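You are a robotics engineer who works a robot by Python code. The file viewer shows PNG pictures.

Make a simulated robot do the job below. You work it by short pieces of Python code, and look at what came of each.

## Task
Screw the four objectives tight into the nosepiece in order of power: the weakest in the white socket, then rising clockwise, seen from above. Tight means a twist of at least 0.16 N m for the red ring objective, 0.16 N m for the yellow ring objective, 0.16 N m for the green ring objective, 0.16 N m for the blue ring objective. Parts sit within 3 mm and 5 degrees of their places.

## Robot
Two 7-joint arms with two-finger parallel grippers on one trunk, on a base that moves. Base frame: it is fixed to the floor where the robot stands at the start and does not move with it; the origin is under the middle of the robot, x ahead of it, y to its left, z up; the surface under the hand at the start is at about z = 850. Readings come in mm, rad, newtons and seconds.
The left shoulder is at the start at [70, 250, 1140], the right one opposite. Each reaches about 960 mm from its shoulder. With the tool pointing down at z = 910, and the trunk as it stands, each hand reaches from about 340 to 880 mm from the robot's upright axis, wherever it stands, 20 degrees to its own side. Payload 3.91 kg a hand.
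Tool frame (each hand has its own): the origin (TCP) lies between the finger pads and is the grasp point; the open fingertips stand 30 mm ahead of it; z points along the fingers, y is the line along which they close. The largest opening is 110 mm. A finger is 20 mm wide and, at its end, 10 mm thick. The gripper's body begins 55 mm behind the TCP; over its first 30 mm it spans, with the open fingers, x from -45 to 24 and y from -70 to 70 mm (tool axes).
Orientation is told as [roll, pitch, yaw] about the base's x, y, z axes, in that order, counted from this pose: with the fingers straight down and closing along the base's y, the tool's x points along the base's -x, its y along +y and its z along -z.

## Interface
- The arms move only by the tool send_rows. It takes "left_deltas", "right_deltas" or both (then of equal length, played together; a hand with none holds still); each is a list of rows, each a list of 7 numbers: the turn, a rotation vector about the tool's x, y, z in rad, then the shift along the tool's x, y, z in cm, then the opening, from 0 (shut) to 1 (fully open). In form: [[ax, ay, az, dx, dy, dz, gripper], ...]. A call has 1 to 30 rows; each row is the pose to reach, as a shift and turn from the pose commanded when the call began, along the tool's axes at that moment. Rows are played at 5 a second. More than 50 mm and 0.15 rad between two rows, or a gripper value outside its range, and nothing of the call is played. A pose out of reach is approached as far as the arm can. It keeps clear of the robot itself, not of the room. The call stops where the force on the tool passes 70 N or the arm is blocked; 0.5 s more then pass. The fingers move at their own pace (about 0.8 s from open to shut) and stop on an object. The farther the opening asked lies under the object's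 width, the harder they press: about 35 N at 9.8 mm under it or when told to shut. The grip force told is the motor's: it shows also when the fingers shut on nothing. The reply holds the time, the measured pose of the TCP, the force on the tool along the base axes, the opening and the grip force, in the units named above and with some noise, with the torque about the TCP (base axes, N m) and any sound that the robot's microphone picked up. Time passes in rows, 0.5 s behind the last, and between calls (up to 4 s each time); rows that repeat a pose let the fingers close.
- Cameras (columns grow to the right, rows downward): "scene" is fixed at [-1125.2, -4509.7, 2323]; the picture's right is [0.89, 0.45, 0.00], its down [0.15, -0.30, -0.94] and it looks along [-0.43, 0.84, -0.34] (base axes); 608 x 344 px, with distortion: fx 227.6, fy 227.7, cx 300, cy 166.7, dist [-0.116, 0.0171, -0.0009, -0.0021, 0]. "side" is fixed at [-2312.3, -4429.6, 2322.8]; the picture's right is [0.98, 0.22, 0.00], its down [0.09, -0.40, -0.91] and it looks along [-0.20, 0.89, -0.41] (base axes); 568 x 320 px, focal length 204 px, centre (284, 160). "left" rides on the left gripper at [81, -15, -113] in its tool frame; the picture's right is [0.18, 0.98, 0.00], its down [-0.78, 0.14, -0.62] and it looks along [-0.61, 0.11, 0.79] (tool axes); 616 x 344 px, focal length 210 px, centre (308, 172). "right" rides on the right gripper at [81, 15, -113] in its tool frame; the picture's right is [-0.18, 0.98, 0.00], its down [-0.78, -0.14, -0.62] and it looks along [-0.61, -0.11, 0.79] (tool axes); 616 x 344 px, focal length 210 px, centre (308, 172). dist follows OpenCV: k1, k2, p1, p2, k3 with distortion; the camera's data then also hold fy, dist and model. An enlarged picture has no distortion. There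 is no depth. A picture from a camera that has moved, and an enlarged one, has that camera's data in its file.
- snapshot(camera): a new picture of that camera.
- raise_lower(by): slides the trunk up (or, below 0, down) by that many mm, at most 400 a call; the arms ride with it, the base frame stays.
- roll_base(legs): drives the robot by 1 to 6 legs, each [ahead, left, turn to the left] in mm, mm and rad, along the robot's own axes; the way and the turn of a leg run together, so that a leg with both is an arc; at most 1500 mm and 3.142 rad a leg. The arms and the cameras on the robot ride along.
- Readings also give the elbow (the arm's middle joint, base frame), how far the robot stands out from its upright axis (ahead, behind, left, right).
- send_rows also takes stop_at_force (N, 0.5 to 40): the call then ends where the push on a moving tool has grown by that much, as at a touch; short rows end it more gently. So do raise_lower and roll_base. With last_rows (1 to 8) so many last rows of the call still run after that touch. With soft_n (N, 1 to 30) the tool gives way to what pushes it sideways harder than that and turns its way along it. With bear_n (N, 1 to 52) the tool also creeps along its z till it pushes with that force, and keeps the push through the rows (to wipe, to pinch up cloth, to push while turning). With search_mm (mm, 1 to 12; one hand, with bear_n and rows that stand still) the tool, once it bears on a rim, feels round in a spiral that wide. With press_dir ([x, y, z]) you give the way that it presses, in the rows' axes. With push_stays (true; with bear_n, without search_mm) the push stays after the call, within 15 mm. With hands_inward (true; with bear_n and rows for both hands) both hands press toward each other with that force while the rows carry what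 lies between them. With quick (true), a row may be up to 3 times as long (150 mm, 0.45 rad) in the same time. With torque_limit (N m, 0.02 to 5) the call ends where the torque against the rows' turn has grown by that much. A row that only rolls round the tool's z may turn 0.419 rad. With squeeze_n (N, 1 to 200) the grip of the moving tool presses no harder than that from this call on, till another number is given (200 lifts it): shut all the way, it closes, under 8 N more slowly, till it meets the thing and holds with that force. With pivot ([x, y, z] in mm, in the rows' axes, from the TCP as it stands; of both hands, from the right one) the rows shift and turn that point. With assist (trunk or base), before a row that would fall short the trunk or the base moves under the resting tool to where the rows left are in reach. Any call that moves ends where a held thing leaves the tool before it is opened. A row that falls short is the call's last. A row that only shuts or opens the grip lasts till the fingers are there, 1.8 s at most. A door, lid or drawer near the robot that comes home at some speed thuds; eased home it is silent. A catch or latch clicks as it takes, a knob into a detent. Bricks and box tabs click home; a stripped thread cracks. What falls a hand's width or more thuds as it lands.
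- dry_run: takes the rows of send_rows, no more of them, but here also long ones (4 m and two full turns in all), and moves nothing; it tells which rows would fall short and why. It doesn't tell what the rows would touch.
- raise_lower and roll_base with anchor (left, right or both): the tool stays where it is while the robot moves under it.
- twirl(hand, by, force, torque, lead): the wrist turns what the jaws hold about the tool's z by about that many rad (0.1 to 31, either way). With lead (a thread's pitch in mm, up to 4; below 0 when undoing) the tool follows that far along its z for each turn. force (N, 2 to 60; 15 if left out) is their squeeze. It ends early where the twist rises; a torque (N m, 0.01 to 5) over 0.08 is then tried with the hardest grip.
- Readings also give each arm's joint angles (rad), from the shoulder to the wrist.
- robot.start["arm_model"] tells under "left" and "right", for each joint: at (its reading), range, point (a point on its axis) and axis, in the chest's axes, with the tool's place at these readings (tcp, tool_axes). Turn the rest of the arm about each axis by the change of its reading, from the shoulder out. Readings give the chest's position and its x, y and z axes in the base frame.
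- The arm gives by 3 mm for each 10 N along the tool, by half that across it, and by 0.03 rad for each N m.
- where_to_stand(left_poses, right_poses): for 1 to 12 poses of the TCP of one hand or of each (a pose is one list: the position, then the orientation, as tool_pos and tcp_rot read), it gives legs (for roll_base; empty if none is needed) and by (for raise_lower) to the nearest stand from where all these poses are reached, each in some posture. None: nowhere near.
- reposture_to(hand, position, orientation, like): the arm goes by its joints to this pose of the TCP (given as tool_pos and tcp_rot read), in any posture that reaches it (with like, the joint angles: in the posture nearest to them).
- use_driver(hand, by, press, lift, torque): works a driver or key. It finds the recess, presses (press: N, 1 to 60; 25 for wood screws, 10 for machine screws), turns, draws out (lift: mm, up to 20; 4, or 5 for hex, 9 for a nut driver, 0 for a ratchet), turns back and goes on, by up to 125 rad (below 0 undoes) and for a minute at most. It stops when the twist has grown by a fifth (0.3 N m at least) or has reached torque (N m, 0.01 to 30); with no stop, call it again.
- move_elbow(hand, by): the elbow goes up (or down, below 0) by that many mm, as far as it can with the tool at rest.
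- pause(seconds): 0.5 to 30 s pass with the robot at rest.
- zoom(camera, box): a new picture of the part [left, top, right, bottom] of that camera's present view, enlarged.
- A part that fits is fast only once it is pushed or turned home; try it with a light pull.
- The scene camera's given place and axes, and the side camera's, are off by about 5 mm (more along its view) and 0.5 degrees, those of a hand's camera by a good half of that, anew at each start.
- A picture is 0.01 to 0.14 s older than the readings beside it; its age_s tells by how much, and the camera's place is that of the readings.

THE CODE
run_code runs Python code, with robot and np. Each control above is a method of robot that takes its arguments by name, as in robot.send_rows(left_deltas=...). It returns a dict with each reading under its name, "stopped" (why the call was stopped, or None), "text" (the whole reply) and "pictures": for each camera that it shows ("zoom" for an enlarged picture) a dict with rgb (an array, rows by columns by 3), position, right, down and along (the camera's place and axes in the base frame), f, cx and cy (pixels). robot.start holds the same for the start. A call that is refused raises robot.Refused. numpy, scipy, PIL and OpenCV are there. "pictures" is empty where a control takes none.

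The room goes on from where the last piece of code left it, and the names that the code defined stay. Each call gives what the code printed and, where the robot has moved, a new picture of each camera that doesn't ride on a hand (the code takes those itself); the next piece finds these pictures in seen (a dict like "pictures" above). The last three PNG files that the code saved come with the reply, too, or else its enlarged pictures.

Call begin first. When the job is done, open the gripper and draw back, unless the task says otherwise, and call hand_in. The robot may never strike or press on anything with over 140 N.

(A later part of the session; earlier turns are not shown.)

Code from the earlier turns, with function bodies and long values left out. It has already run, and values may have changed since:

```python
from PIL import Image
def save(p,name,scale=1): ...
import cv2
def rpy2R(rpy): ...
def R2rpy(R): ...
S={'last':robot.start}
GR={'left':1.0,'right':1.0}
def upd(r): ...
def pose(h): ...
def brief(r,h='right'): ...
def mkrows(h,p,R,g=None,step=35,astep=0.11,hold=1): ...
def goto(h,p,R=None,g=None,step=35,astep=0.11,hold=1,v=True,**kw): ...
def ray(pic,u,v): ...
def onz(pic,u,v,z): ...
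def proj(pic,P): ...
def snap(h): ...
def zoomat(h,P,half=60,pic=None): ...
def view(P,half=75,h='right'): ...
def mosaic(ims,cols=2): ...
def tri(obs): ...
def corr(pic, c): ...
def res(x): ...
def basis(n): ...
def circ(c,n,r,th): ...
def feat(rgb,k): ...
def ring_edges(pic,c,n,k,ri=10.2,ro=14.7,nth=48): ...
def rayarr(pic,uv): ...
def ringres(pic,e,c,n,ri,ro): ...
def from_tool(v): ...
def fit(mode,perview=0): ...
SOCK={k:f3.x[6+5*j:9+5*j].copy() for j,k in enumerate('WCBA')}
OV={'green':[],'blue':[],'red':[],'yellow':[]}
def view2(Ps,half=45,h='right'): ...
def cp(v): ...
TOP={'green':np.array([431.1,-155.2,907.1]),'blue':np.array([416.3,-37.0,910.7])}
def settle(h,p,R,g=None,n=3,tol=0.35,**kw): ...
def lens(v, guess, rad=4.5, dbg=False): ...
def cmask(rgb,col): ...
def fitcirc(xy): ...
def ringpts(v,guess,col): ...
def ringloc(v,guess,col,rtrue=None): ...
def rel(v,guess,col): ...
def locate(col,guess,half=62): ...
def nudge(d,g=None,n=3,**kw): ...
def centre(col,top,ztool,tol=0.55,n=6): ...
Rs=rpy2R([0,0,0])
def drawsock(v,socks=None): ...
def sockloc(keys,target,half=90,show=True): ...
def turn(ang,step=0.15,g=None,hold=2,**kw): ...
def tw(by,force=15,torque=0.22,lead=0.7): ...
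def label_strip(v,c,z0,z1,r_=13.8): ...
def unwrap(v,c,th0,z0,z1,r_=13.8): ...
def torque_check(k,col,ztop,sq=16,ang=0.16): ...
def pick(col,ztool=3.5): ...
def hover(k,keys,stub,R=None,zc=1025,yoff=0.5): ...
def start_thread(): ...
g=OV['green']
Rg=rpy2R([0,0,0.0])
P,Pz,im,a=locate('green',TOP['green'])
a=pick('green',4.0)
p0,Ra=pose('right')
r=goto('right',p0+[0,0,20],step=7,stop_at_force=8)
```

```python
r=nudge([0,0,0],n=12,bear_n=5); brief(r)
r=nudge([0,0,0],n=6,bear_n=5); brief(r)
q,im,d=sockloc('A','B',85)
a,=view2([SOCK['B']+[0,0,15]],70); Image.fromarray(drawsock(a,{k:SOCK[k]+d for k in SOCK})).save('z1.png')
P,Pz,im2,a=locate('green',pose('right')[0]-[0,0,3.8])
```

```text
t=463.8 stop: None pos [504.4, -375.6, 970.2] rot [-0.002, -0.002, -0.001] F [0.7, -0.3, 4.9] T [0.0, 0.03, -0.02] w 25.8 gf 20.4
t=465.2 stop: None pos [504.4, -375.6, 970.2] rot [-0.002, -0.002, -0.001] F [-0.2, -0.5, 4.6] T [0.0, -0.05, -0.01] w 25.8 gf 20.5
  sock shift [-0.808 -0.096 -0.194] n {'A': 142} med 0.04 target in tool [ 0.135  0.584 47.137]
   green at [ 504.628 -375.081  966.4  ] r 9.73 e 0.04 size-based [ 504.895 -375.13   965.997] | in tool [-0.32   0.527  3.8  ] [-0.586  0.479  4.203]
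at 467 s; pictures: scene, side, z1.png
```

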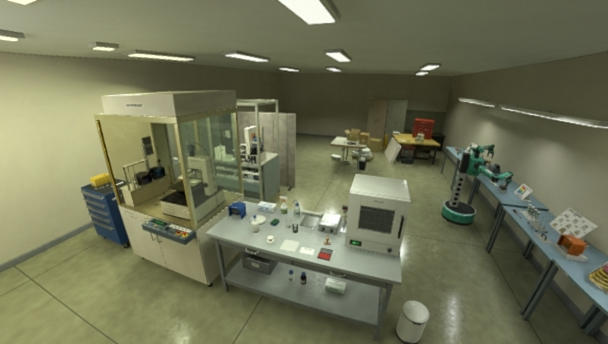

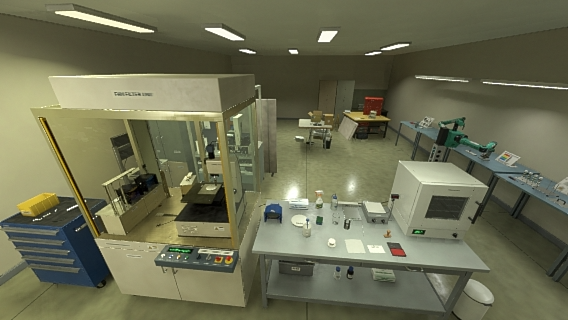

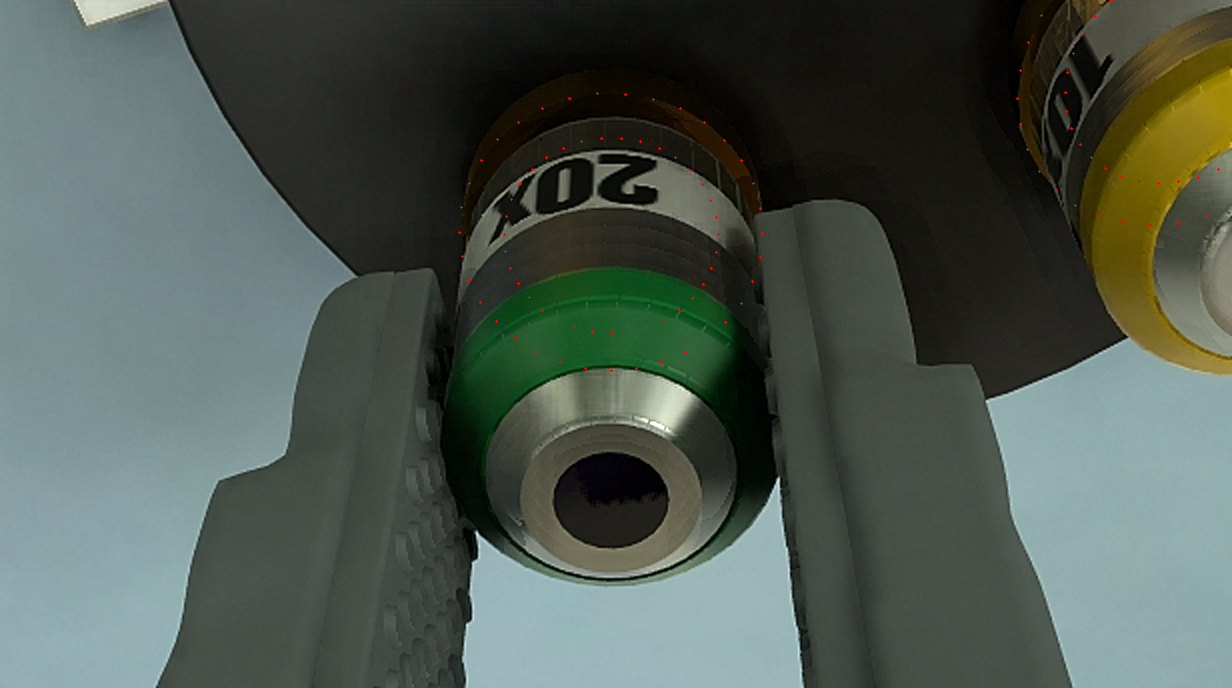

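```python
def start_thread():
    for i in range(2):
        r=turn(1.3,bear_n=5,torque_limit=0.1)
        if r['stopped']: return False
    z0=r['right_tool_pos'][2]
    print('pull'); r=nudge([0,0,-3.2],n=4); brief(r); f=r.get('right_mean force'); print(f)
    ok=f[2]<-2.2 and r['right_tool_pos'][2]<z0+1.2
    r=nudge([0,0,1.3],n=3); brief(r)
    return ok
ok=start_thread(); print('taken',ok)
if ok: r=tw(28,torque=0.24)
a,=view2([SOCK['B']+[0,0,15]],80); Image.fromarray(drawsock(a)).save('z1.png')
```

```text
t=469.1 stop: None pos [504.4, -375.8, 970.0] rot [-0.003, 0.001, -1.301] F [-0.3, -0.6, 3.8] T [0.05, 0.04, 0.02] w 25.8 gf 20.1
    right_mean force: [-0.77, -0.17, 3.66]
    right joints allow a turn about the tool's z of: [4.014, -1.92]
t=471.6 stop: None pos [504.1, -375.7, 969.9] rot [0.0, -0.003, -2.599] F [-0.3, -0.2, 4.0] T [0.04, 0.02, 0.01] w 25.8 gf 20.8
    right_mean force: [0.04, 0.36, 3.57]
    right joints allow a turn about the tool's z of: [2.793, -3.142]
pull
t=472.4 stop: None pos [504.2, -375.7, 969.9] rot [-0.002, -0.005, -2.599] F [-3.3, 0.2, -4.5] T [0.02, -0.08, -0.02] w 25.8 gf 20.6
[-3.25, 0.16, -4.09]
t=473.1 stop: None pos [504.2, -375.7, 969.9] rot [0.0, -0.005, -2.599] F [-3.7, -1.1, -2.0] T [0.01, -0.04, -0.01] w 25.8 gf 21.0
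taken True
t=540.3 stop: None pos [504.9, -375.8, 970.2] rot [0.005, -0.015, 1.223] F [0.1, -0.8, 0.2] T [0.03, -0.01, 0.02] w 41.1 gf 0.1
    right_mean force: [0.06, 0.07, -0.2]
    fingers rolled: 21.293
    strokes: 8
at 541 s; pictures: scene, side, z1.png
```

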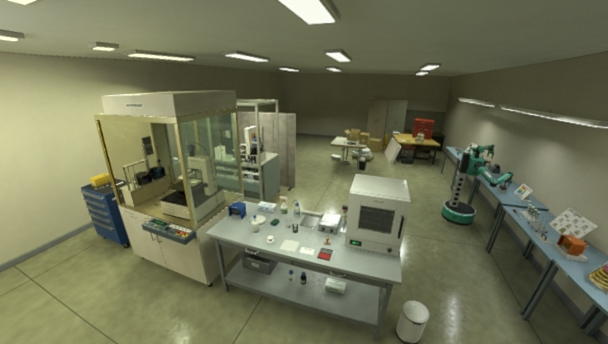

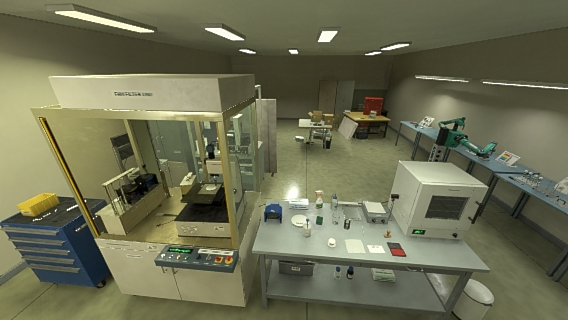

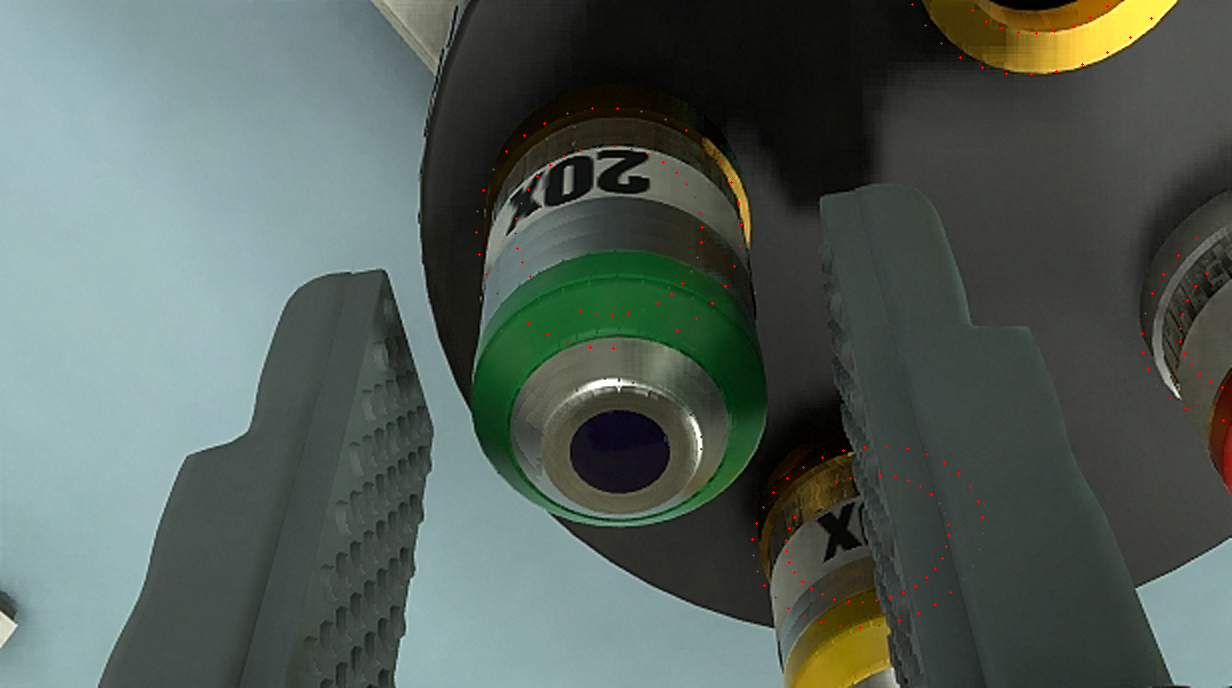

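```python
r=tw(8,torque=0.24); print(r['right_joint angles'])
a,=view2([SOCK['B']+[0,0,15]],80); Image.fromarray(drawsock(a)).save('z1.png')
```

```text
t=578.4 stop: the twist at the wrist rose to the torque asked for pos [504.9, -374.0, 970.1] rot [-0.002, 0.002, -2.551] F [0.1, -0.1, -0.2] T [-0.02, 0.0, 0.04] w 40.9 gf 0.1
    right_mean force: [-0.14, 0.2, -0.23]
    fingers rolled: 3.194
    strokes: 5
    stopped: the twist at the wrist rose to the torque asked for
[0.948, 1.122, -0.78, 2.0, -1.723, 1.864, 0.161]
at 579 s; pictures: scene, side, z1.png
```

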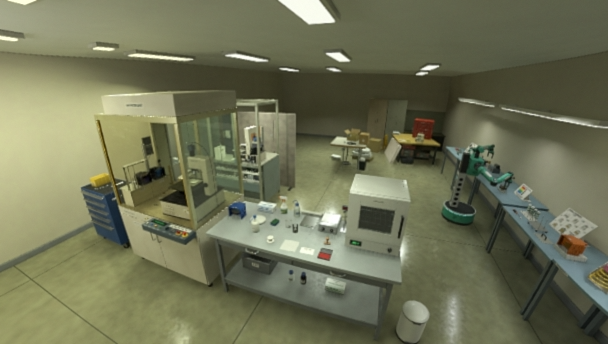

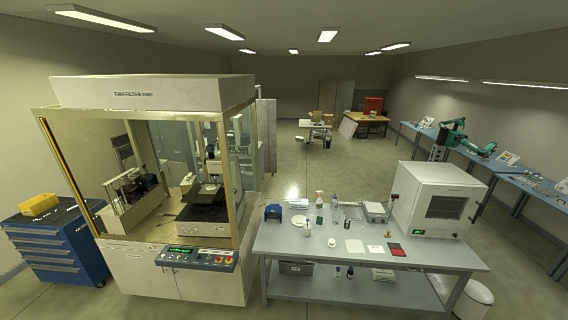

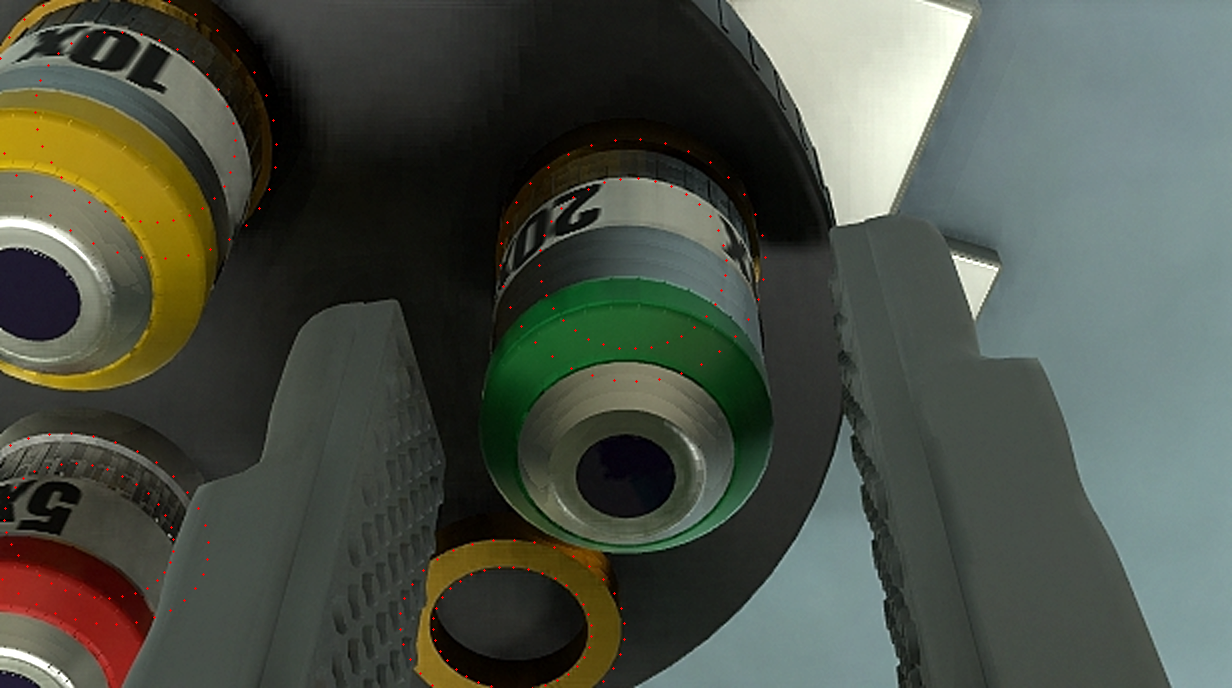

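```python
q,_,_=centre('green',np.r_[SOCK['B'][:2],963.5],6.5,tol=0.7,n=4)
im=torque_check('B','green',963.5,sq=17.5,ang=0.16); Image.fromarray(im).save('z1.png')
```

```text
green at [ 504.576 -374.651  963.5  ] r 9.71 e 0.04 size-based [ 504.219 -374.805  962.907] | in tool [-0.645  0.374  6.598] [-1.028  0.304  7.19 ]
   green at [ 505.193 -375.218  963.5  ] r 9.76 e 0.04 size-based [ 505.16  -375.232  963.445] | in tool [0.08  0.579 6.699] [0.045 0.573 6.754]
off [0.063 0.076 0.226]
   green at [ 505.222 -375.207  963.5  ] r 9.73 e 0.05 size-based [ 504.96  -375.319  963.061] | in tool [0.11  0.586 6.699] [-0.171  0.535  7.138]
t=583.8 stop: None pos [504.8, -375.0, 970.6] rot [-0.001, 0.006, -2.552] F [-0.4, -0.8, 2.7] T [0.04, -0.03, 0.0] w 26.4 gf 15.5
t=588.5 stop: None pos [504.9, -374.7, 970.4] rot [0.0, 0.004, -2.702] F [-0.7, 0.3, 2.1] T [-0.05, 0.05, 0.13] w 26.3 gf 16.0
    right joints allow a turn about the tool's z of: [2.618, -3.316]
base -0.003 T [0.13, 0.13, 0.15, 0.12, 0.1, 0.11] mean 0.123
t=592.4 stop: None pos [505.0, -374.8, 969.7] rot [0.0, 0.004, -2.704] F [-0.5, -0.6, 0.0] T [0.0, 0.0, 0.0] w 41.1 gf 0.1
t=593.3 stop: None pos [503.9, -377.0, 968.8] rot [-0.001, 0.001, -2.553] F [0.6, 1.2, -0.2] T [-0.01, -0.07, 0.03] w 41.1 gf 0.1
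    right_mean force: [0.07, 0.36, 0.14]
    right joints allow a turn about the tool's z of: [2.793, -3.142]
   green at [ 504.983 -376.602  963.5  ] r 9.67 e 0.05 size-based [ 504.293 -376.895  962.346] | in tool [1.116 0.276 5.401] [0.379 0.137 6.554]
at 594 s; pictures: scene, side, z1.png
```

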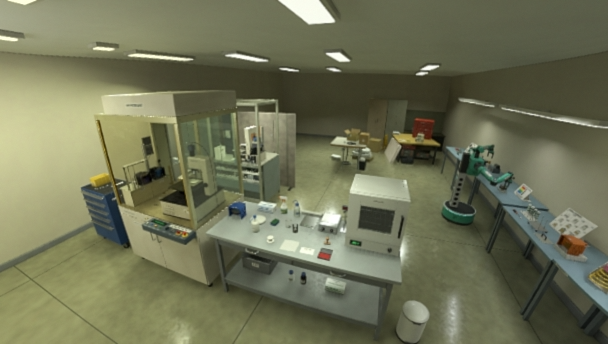

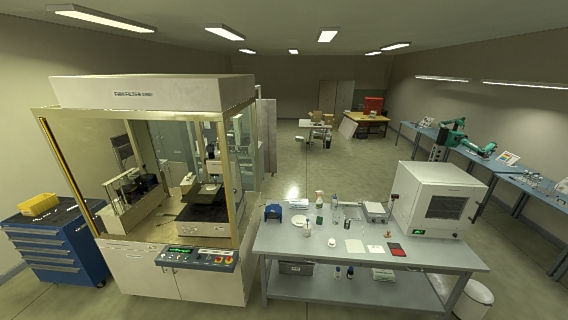

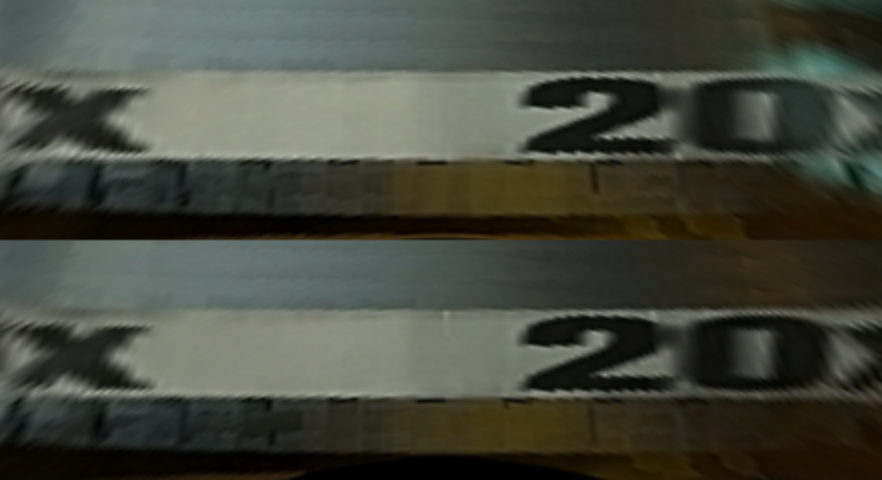

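```python
def torque_check2(k,col,ztop,sq=20,goal=0.195,nmax=8):
    c=SOCK[k]
    P,Pz,_,a0=locate(col,np.r_[c[:2],ztop],80); c0=P
    th0=label_strip(a0,c,0,0); g0=GR['right']
    r=nudge([0,0,0],g=0.0,n=8,squeeze_n=sq); brief(r)
    ang=0
    for i in range(nmax):
        r=upd(robot.send_rows(right_deltas=[[0,0,0.015,0,0,0,0.0],[0,0,0.03,0,0,0,0.0],[0,0,0.03,0,0,0,0.0]])); ang+=0.03
        T=[r['right_ft_torque'][2]]+[upd(robot.pause(seconds=0.5))['right_ft_torque'][2] for _ in range(3)]
        print('%.2f'%ang,'yaw',r['right_tcp_rot'][2],'T',T,'mean %.3f'%np.mean(T),'gf',r['right_gripper_force'],[ln for ln in r['text'].split('\n') if 'sound' in ln or 'heard' in ln])
        if np.mean(T)>goal: break
    r=nudge([0,0,0],g=g0,n=5); brief(r)
    r=turn(-ang,step=0.1)
    P,Pz,_,a1=locate(col,np.r_[c[:2],ztop],80)
    im=np.vstack([unwrap(a0,c0,th0,920,950),unwrap(a1,P,th0,920,950)])
    return cv2.resize(np.clip(im*1.5,0,255).astype(np.uint8),None,fx=2,fy=2)
im=torque_check2('B','green',963.2,sq=21); Image.fromarray(im).save('z1.png')
```

```text
green at [ 504.844 -376.575  963.2  ] r 9.69 e 0.05 size-based [ 504.339 -376.789  962.355] | in tool [0.96  0.259 5.601] [0.42  0.158 6.445]
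t=596.7 stop: None pos [503.8, -376.8, 969.3] rot [-0.002, 0.004, -2.547] F [0.1, 1.1, -0.3] T [0.01, 0.03, -0.02] w 26.5 gf 18.9
0.03 yaw -2.57 T [0.26, 0.26, 0.27, 0.27] mean 0.265 gf 19.4 []
t=600.3 stop: None pos [503.6, -377.1, 969.7] rot [-0.002, 0.002, -2.579] F [0.8, -0.1, 0.0] T [-0.03, -0.01, 0.01] w 41.1 gf 0.1
t=601.4 stop: None pos [503.9, -376.6, 969.7] rot [-0.003, 0.002, -2.549] F [-0.4, 0.1, -0.1] T [0.01, 0.01, 0.0] w 41.1 gf 0.0
    right_mean force: [0.08, 0.06, -0.03]
    right joints allow a turn about the tool's z of: [2.793, -3.142]
   green at [ 504.467 -376.846  963.2  ] r 9.71 e 0.04 size-based [ 504.084 -377.012  962.554] | in tool [0.265 0.61  6.7  ] [-0.148  0.535  7.345]
at 602 s; pictures: scene, side, z1.png
```

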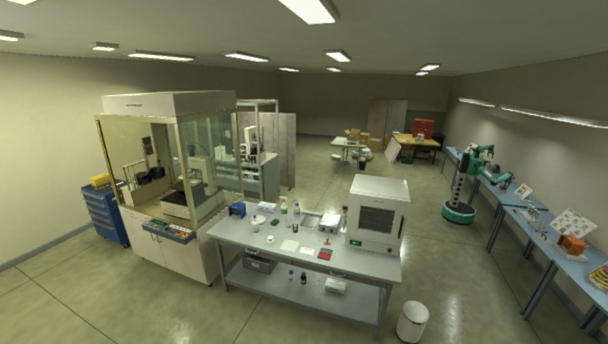

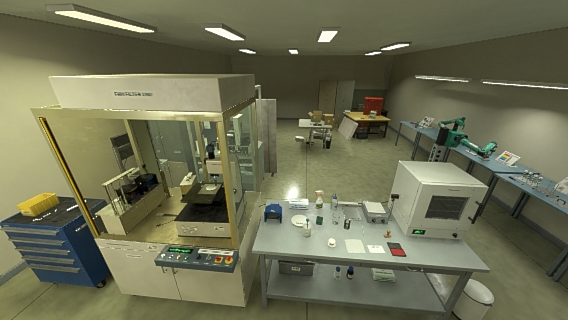

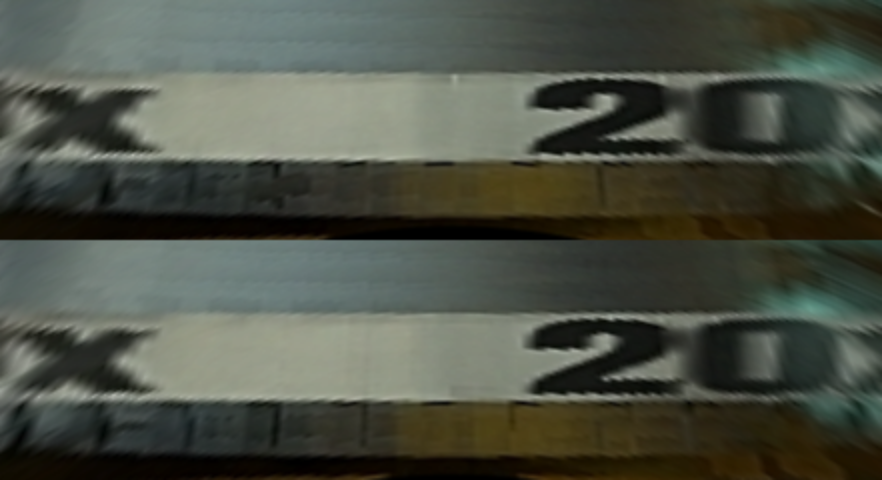

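```python
p0,Ra=pose('right')
goto('right',p0+[0,0,70],step=15)
goto('right',[470,-230,1040],rpy2R([0,0,-1.2]),g=0.5)
goto('right',np.r_[TOP['blue'][:2],1010],Rg)
goto('right',np.r_[TOP['blue'][:2],962],Rg,hold=2)
TOP['blue']=np.array([416.3,-37.0,910.5]); RT=9.80
P,Pz,im,a=locate('blue',TOP['blue']); Image.fromarray(im).save('z1.png'); save(a['pic'],'r.png',2); print(S['last']['right_joint angles'])
```

```text
t=603.3 stop: None pos [505.3, -375.7, 1041.0] rot [-0.003, 0.002, -2.55] F [0.5, 0.1, 0.3] T [0.0, -0.02, 0.0] w 41.1 gf 0.3
t=607.1 stop: None pos [469.6, -231.1, 1037.9] rot [0.002, -0.002, -1.2] F [-0.3, -0.3, 0.4] T [0.02, 0.0, 0.02] w 55.1 gf 0.2
t=609.9 stop: None pos [414.0, -37.1, 1012.4] rot [0.0, 0.002, -0.003] F [0.3, 0.4, 0.1] T [0.03, -0.03, 0.01] w 55.1 gf 0.0
t=611.0 stop: None pos [417.9, -36.0, 963.0] rot [-0.002, 0.002, 0.006] F [0.3, 0.0, 0.2] T [-0.02, -0.05, -0.01] w 55.1 gf 0.2
   blue at [418.227 -36.063 910.5  ] r 9.78 e 0.04 size-based [418.377 -36.091 910.18 ] | in tool [-0.431 -0.059 52.499] [-0.582 -0.088 52.819]
[1.477, 0.449, -1.463, 2.147, -1.607, 1.674, -1.456]
at 611 s; pictures: scene, side, z1.png, r.png
```

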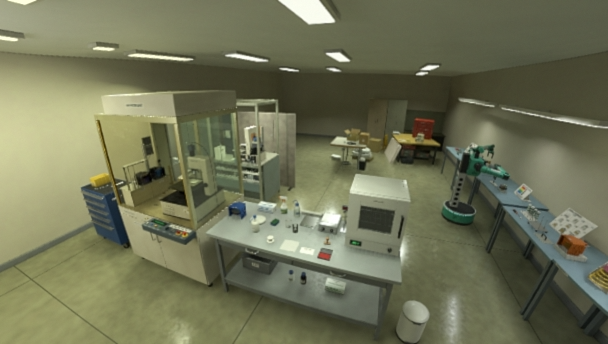

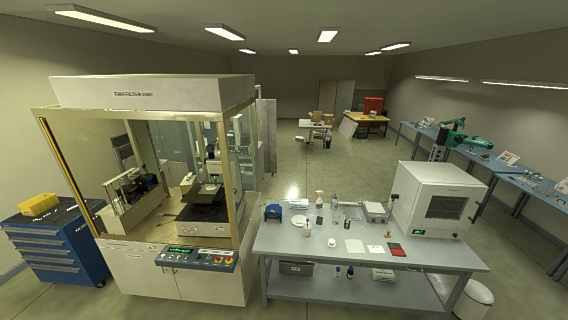

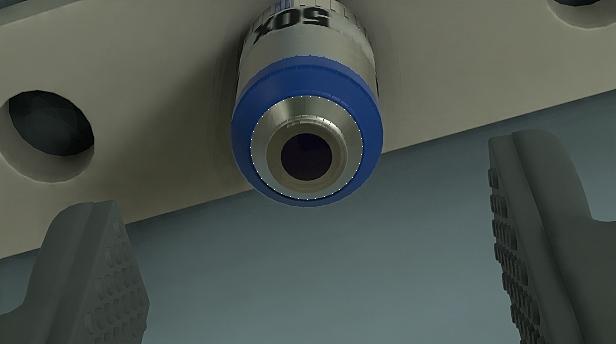

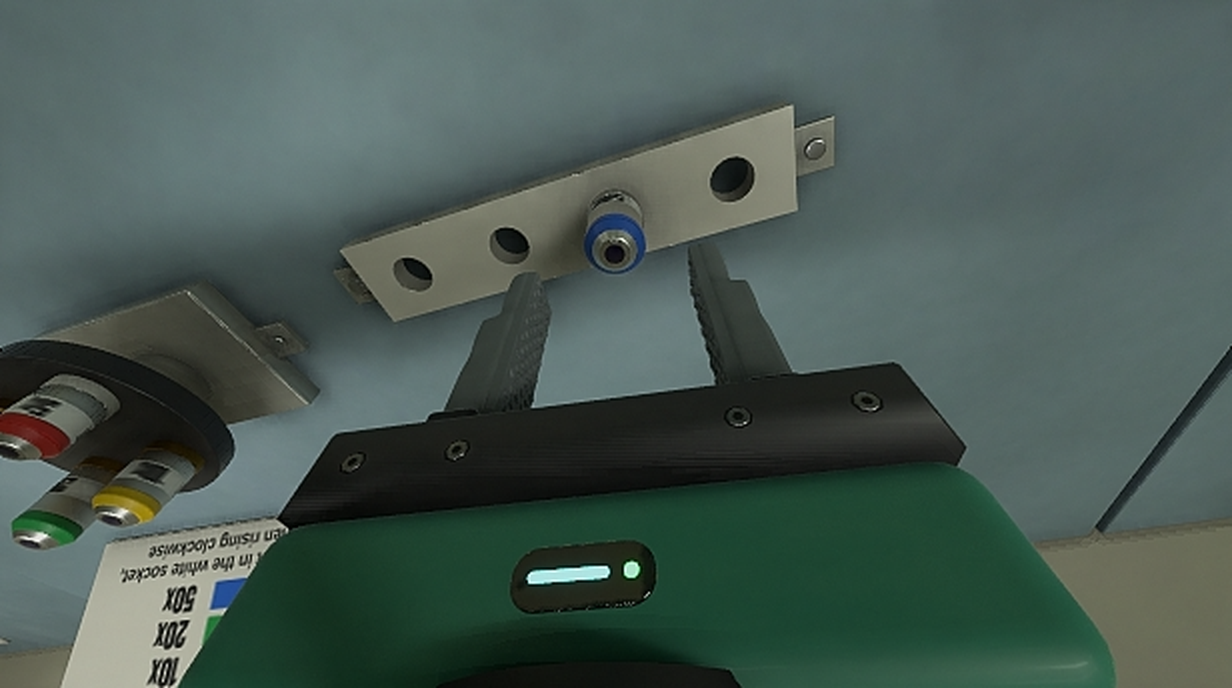

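```python
a=pick('blue',4.0)
```

```text
blue at [418.226 -36.056 910.5  ] r 9.78 e 0.04 size-based [418.422 -36.092 910.081] | in tool [-0.43  -0.053 52.499] [-0.627 -0.09  52.918]
t=614.5 stop: None pos [418.2, -37.4, 912.0] rot [0.001, -0.006, -0.003] F [1.1, -0.9, -0.4] T [-0.01, -0.01, -0.01] w 55.1 gf 0.2
   blue at [416.352 -36.538 910.5  ] r 9.74 e 0.03 size-based [416.858 -36.63  909.735] | in tool [1.76  0.855 1.59 ] [1.258 0.764 2.358]
   blue at [416.926 -35.696 910.5  ] r 9.82 e 0.03 size-based [416.744 -35.662 910.777] | in tool [0.3   0.299 4.299] [0.481 0.333 4.021]
off [ 0.391 -0.184  0.16 ]
t=618.4 stop: None pos [416.7, -36.1, 914.4] rot [0.004, -0.003, -0.003] F [-0.2, -0.1, -0.5] T [0.01, -0.01, -0.01] w 34.9 gf 0.0
t=620.8 stop: None pos [416.6, -35.9, 915.0] rot [0.004, -0.008, -0.004] F [1.9, 0.0, 2.6] T [0.01, -0.04, 0.01] w 25.9 gf 20.2
   blue at [416.331 -35.297 910.5  ] r 9.86 e 0.05 size-based [415.885 -35.217 911.174] | in tool [0.308 0.584 4.5  ] [0.748 0.665 3.823]
at 621 s; pictures: scene, side, m.png
```

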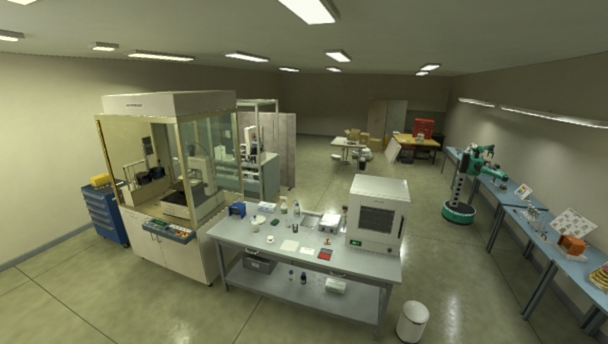

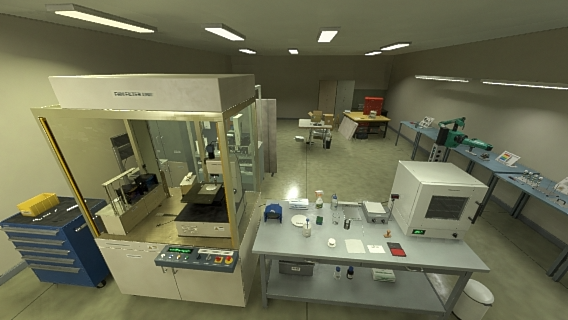

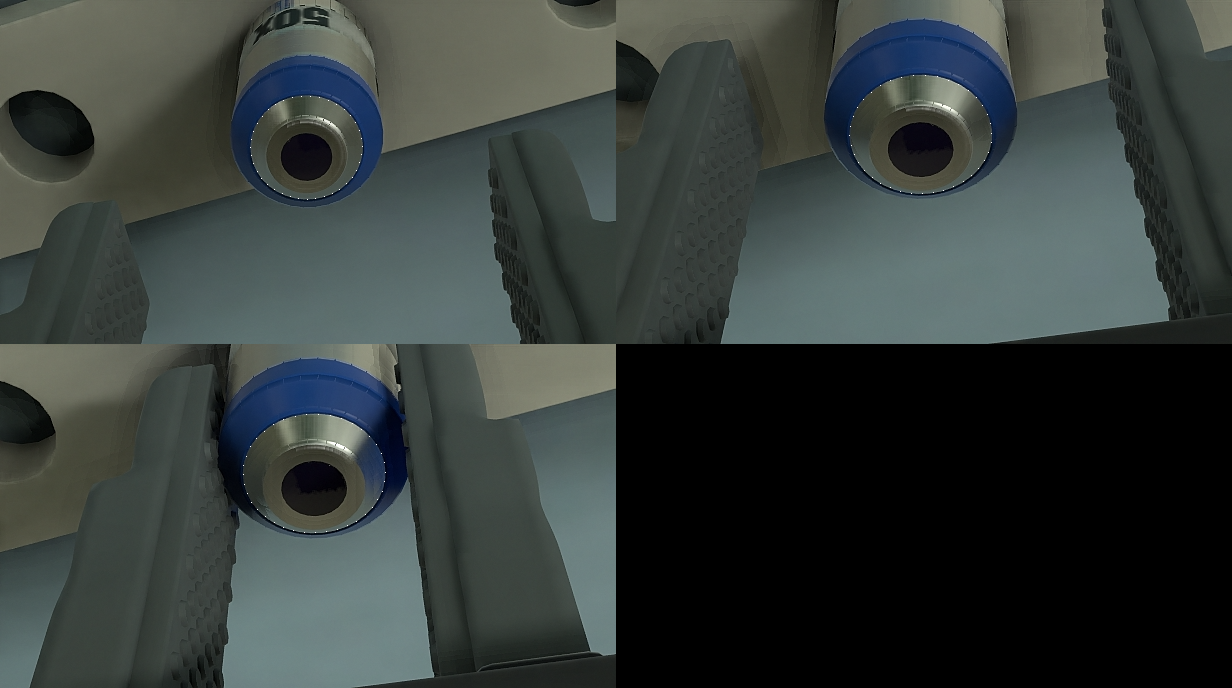

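```python
p0,Ra=pose('right')
r=goto('right',p0+[0,0,20],step=7,stop_at_force=8); assert not r['stopped']
goto('right',np.r_[p0[:2],1045],Rg)
stub=54.0
goto('right',np.r_[SOCK['A'][:2],1045],Rs)
goto('right',np.r_[SOCK['A'][:2],923.3+stub+28],Rs,hold=2,step=20)
q,im1,d=sockloc('A','A',70)
RT=9.83
def redref():
    P,Pz,_,a=locate('red',np.r_[SOCK['W'][:2],952.3],55); return P,Pz,a
P,Pz,a=redref(); offs=SOCK['A']+d-Pz; print('offs',offs, SOCK['A']-SOCK['W'])
Pb,Pbz,_,ab=locate('blue',pose('right')[0]-[0,0,4.2])
assert np.linalg.norm(d)<3.5
r=goto('right',np.r_[(SOCK['A']+d)[:2],923.3+stub+4.5],Rs,hold=2,step=12,stop_at_force=6); assert not r['stopped']
for i in range(7):
    P,Pz,a=redref(); p,R=a['pose']; q=R.T@(Pz+offs-p); print('socket in tool',q)
    e=q-[0.3,0.55,stub+4.5]
    assert np.linalg.norm(e)<5
    if np.hypot(*e[:2])<0.5 or i==6: break
    nudge(e*[0.8,0.8,0.5])
dd=Pz+offs-SOCK['A']
a,=view2([SOCK['A']+[0,0,10]],70)
Image.fromarray(np.vstack([im1,drawsock(a,{k:SOCK[k]+dd for k in SOCK})])).save('z1.png'); brief(S['last'])
```

```text
t=622.5 stop: None pos [416.6, -36.0, 934.1] rot [0.004, -0.005, -0.003] F [0.0, 0.1, -1.5] T [-0.01, -0.02, 0.04] w 25.9 gf 20.3
t=623.9 stop: None pos [418.0, -38.7, 1045.3] rot [0.001, 0.0, -0.002] F [-0.2, -0.2, -1.6] T [-0.03, 0.0, 0.05] w 25.9 gf 20.9
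t=626.5 stop: None pos [454.4, -378.3, 1044.5] rot [-0.003, 0.0, 0.003] F [0.4, -0.1, -1.3] T [0.03, -0.03, 0.01] w 25.9 gf 20.3
t=627.6 stop: None pos [447.6, -379.3, 1004.0] rot [0.003, 0.002, 0.0] F [0.3, 0.3, -1.4] T [-0.03, 0.01, 0.0] w 25.9 gf 20.9
  sock shift [-1.625  0.914 -1.494] n {'A': 78} med 0.04 target in tool [-3.068 -1.519 82.414]
   red at [ 444.223 -327.467  952.3  ] r 9.73 e 0.03 size-based [ 444.983 -327.091  950.602] | in tool [ 3.273 51.777 52.062] [ 2.51  52.148 53.759]
offs [  5.52  -53.581 -28.826] [  6.582 -53.018   0.03 ]
   blue at [ 447.122 -378.777 1000.   ] r 9.81 e 0.03 size-based [ 447.282 -378.806  999.754] | in tool [0.469 0.61  4.203] [0.309 0.581 4.449]
t=631.1 stop: None pos [453.1, -382.1, 984.1] rot [0.003, 0.002, 0.001] F [-0.2, -0.1, -0.5] T [-0.04, 0.01, -0.02] w 25.9 gf 20.7
   red at [ 447.083 -327.123  952.3  ] r 9.90 e 0.03 size-based [ 446.568 -327.41   953.351] | in tool [ 5.954 54.981 31.977] [ 6.471 54.698 30.926]
socket in tool [ 0.893  1.031 59.58 ]
   red at [ 447.093 -327.084  952.3  ] r 9.90 e 0.03 size-based [ 446.582 -327.369  953.341] | in tool [ 5.944 55.02  31.977] [ 6.456 54.738 30.936]
socket in tool [ 0.878  1.072 59.59 ]
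   red at [ 446.464 -327.088  952.3  ] r 9.86 e 0.03 size-based [ 446.232 -327.215  952.763] | in tool [ 4.975 54.721 30.274] [ 5.209 54.596 29.811]
socket in tool [-0.369  0.929 58.466]
   red at [ 445.657 -328.065  952.3  ] r 9.83 e 0.03 size-based [ 445.654 -328.067  952.306] | in tool [ 6.284 54.347 29.576] [ 6.287 54.345 29.57 ]
socket in tool [ 0.71   0.678 58.224]
t=635.7 stop: None pos [452.0, -382.6, 981.7] rot [0.003, 0.002, 0.0] F [0.0, 0.9, -1.4] T [0.0, 0.0, -0.01] w 25.9 gf 20.3
at 636 s; pictures: scene, side, z1.png
```

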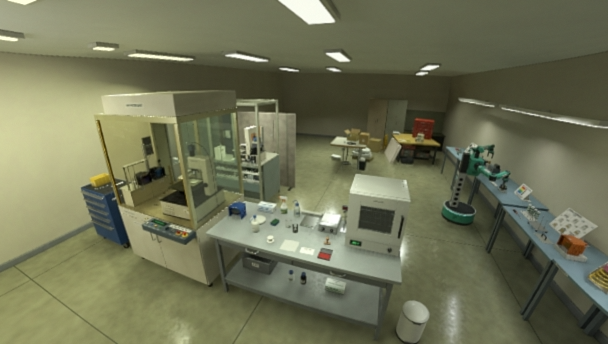

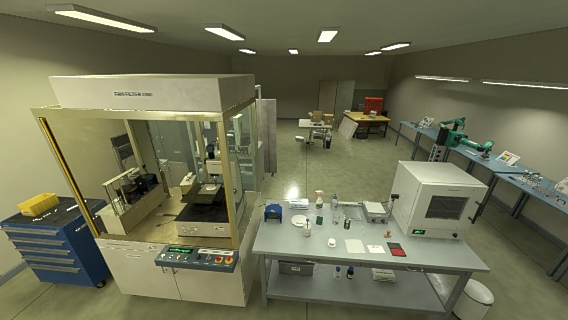

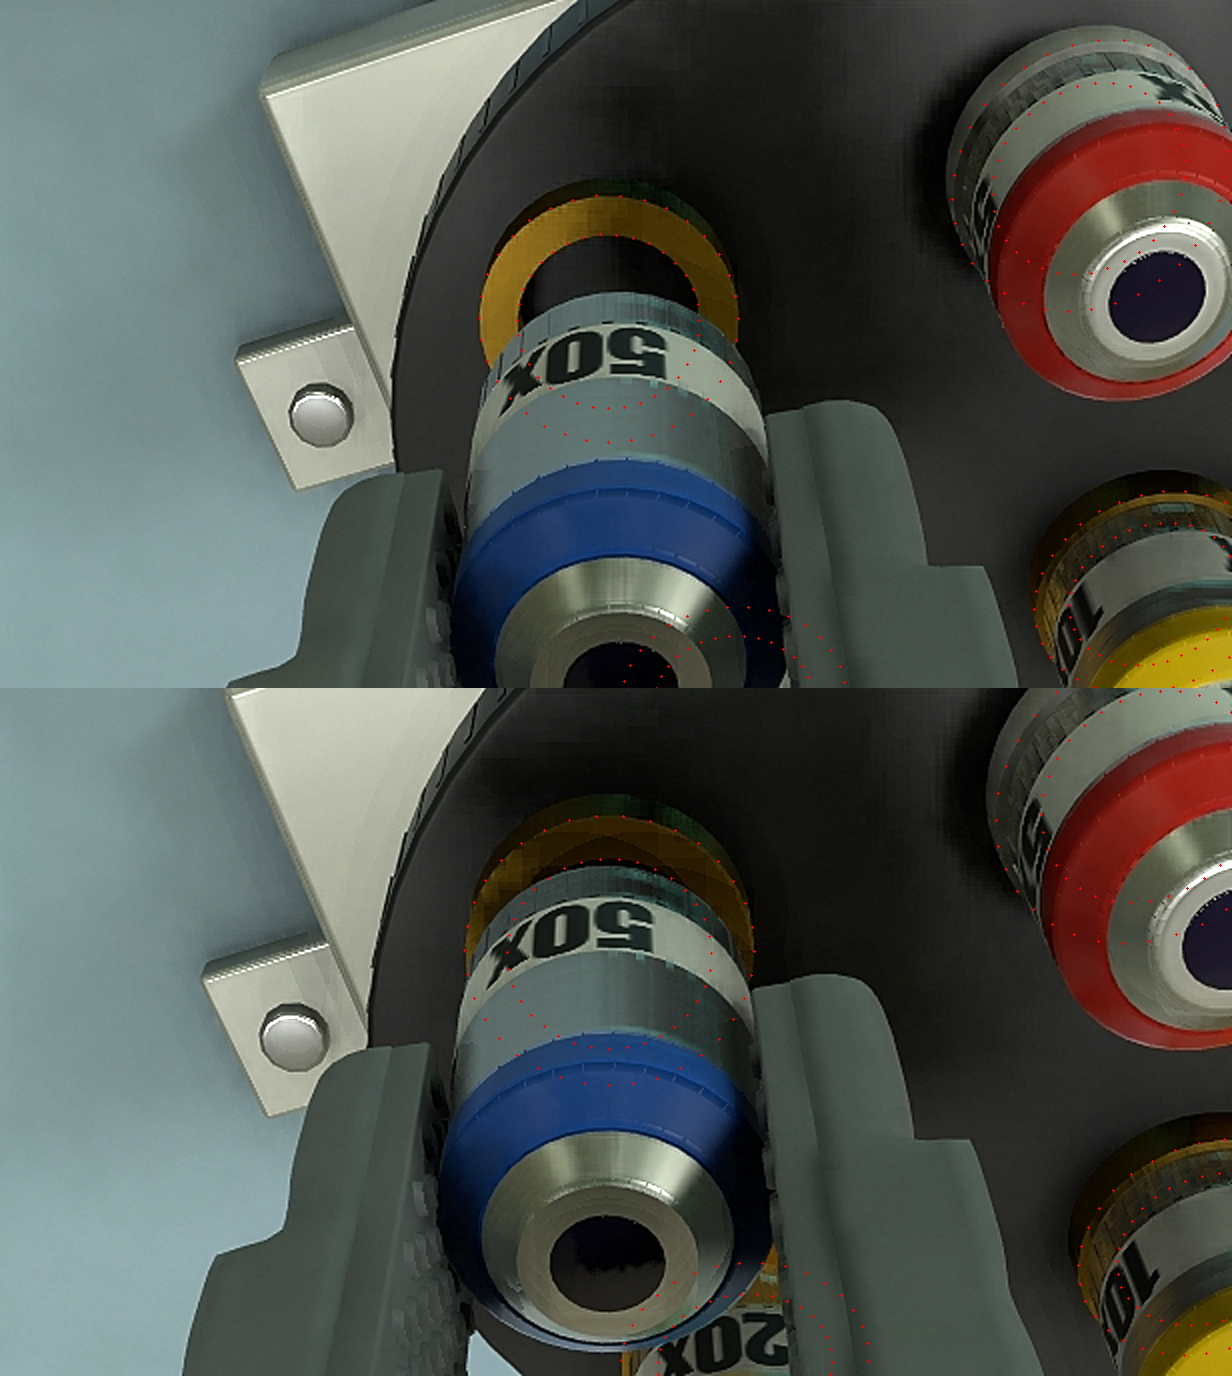

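```python
r=nudge([0,0,0],n=12,bear_n=5); brief(r)
r=nudge([0,0,0],n=6,bear_n=5); brief(r)
P,Pz,a=redref(); p,R=a['pose']; q=R.T@(Pz+offs-p); print('socket in tool',q); dd=Pz+offs-SOCK['A']
a,=view2([SOCK['A']+[0,0,15]],70); Image.fromarray(drawsock(a,{k:SOCK[k]+dd for k in SOCK})).save('z1.png')
P,Pz,im2,a=locate('blue',pose('right')[0]-[0,0,4.2])
```

```text
t=638.3 stop: None pos [452.1, -380.9, 974.9] rot [0.003, 0.002, 0.0] F [0.0, 0.7, 3.4] T [0.03, 0.05, -0.02] w 25.9 gf 20.3
t=639.7 stop: None pos [452.1, -380.9, 974.9] rot [0.003, 0.002, 0.0] F [-0.6, 0.6, 3.6] T [0.06, 0.04, -0.01] w 25.9 gf 20.4
   red at [ 445.652 -326.65   952.3  ] r 9.84 e 0.03 size-based [ 445.612 -326.672  952.377] | in tool [ 6.403 54.182 22.775] [ 6.443 54.16  22.698]
socket in tool [ 0.866  0.493 51.352]
   blue at [ 451.478 -380.261  970.7  ] r 9.83 e 0.04 size-based [ 451.44  -380.254  970.759] | in tool [0.613 0.627 4.203] [0.652 0.634 4.144]
at 641 s; pictures: scene, side, z1.png
```

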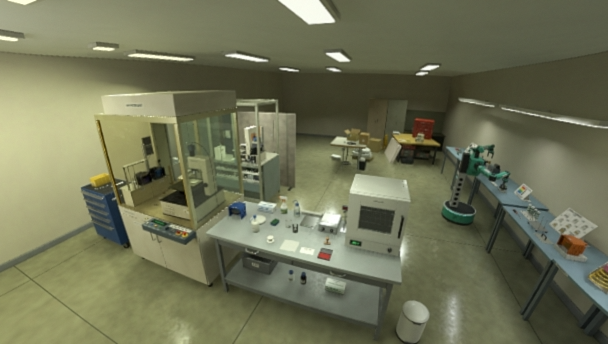

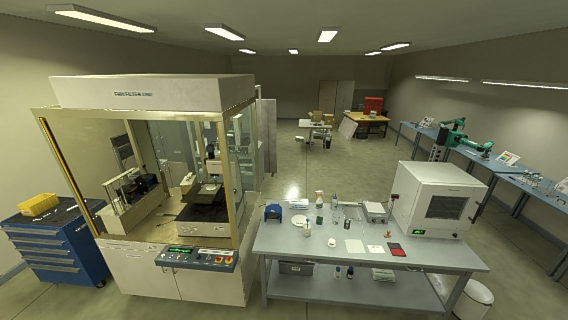

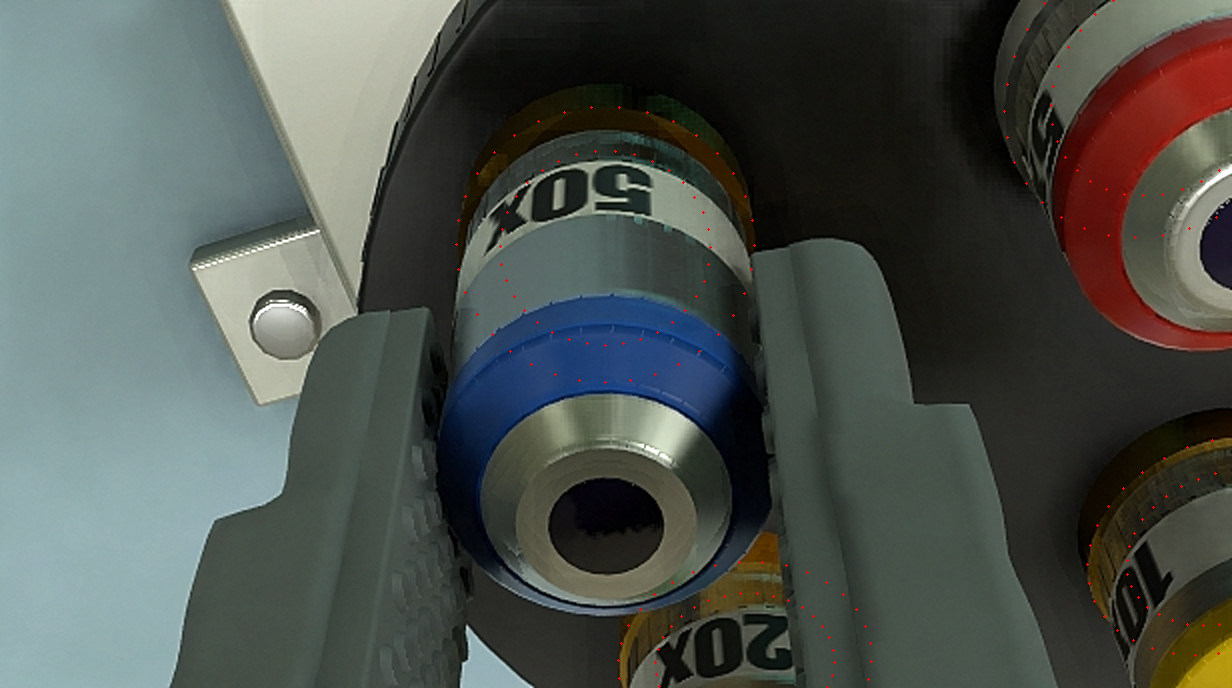

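```python
ok=start_thread(); print('taken',ok)
if ok: r=tw(28,torque=0.24)
a,=view2([SOCK['A']+[0,0,18]],80); Image.fromarray(drawsock(a)).save('z1.png')
```

```text
t=643.7 stop: None pos [451.9, -382.9, 974.2] rot [-0.002, 0.0, -1.301] F [-1.2, -3.7, 4.9] T [0.02, -0.01, 0.05] w 25.9 gf 20.2
    right_mean force: [-1.34, -3.55, 3.34]
    right joints allow a turn about the tool's z of: [4.014, -1.92]
t=646.1 stop: None pos [450.7, -382.9, 974.5] rot [0.0, -0.001, -2.599] F [-4.4, -2.7, 4.4] T [-0.06, 0.02, 0.02] w 25.9 gf 20.2
    right_mean force: [-4.19, -1.27, 3.39]
    right joints allow a turn about the tool's z of: [2.618, -3.142]
pull
t=647.0 stop: None pos [450.7, -382.9, 974.5] rot [0.0, -0.002, -2.599] F [-4.9, -1.6, -2.9] T [-0.02, -0.06, -0.03] w 25.9 gf 20.2
[-4.92, -1.54, -2.85]
t=647.7 stop: None pos [450.7, -382.9, 974.5] rot [0.0, -0.002, -2.601] F [-6.0, -1.9, -2.5] T [-0.03, -0.07, -0.03] w 25.9 gf 20.0
taken True
t=714.8 stop: None pos [452.7, -382.4, 973.4] rot [0.005, -0.013, 1.408] F [-0.2, 0.1, -0.5] T [0.02, 0.02, -0.04] w 41.5 gf 0.1
    right_mean force: [-0.1, -0.21, -0.19]
    fingers rolled: 21.118
    strokes: 8
at 715 s; pictures: scene, side, z1.png
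```

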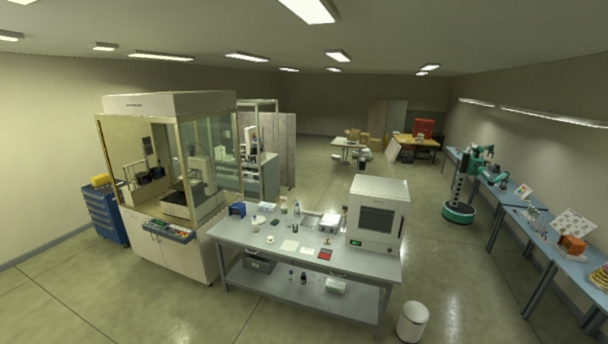

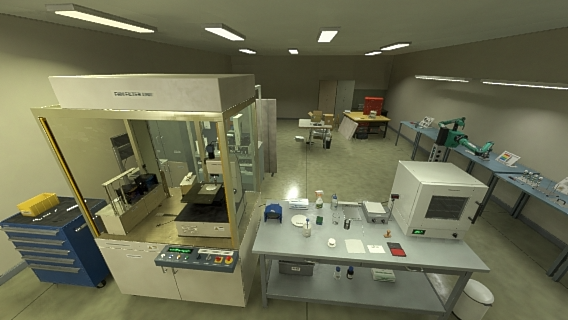

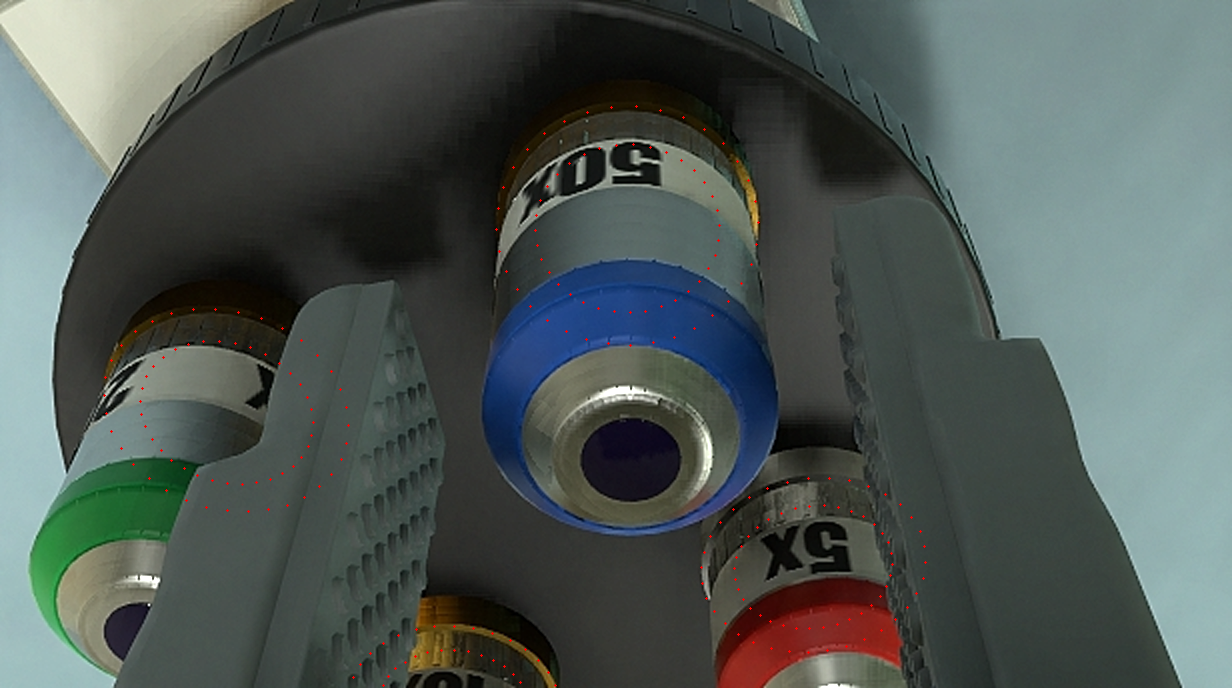

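```python
r=tw(8,torque=0.24); print(r['right_joint angles'])
a,=view2([SOCK['A']+[0,0,18]],80); Image.fromarray(drawsock(a)).save('z1.png')
```

```text
t=738.6 stop: the twist at the wrist rose to the torque asked for pos [452.9, -381.3, 975.3] rot [0.001, -0.013, 2.271] F [-0.5, 0.2, 1.3] T [0.02, -0.01, -0.03] w 41.1 gf 0.1
    right_mean force: [-0.29, -0.04, -0.03]
    fingers rolled: 2.443
    strokes: 3
    stopped: the twist at the wrist rose to the torque asked for
[0.787, 1.218, -0.621, 2.145, -1.665, 1.868, 1.663]
at 739 s; pictures: scene, side, z1.png
```

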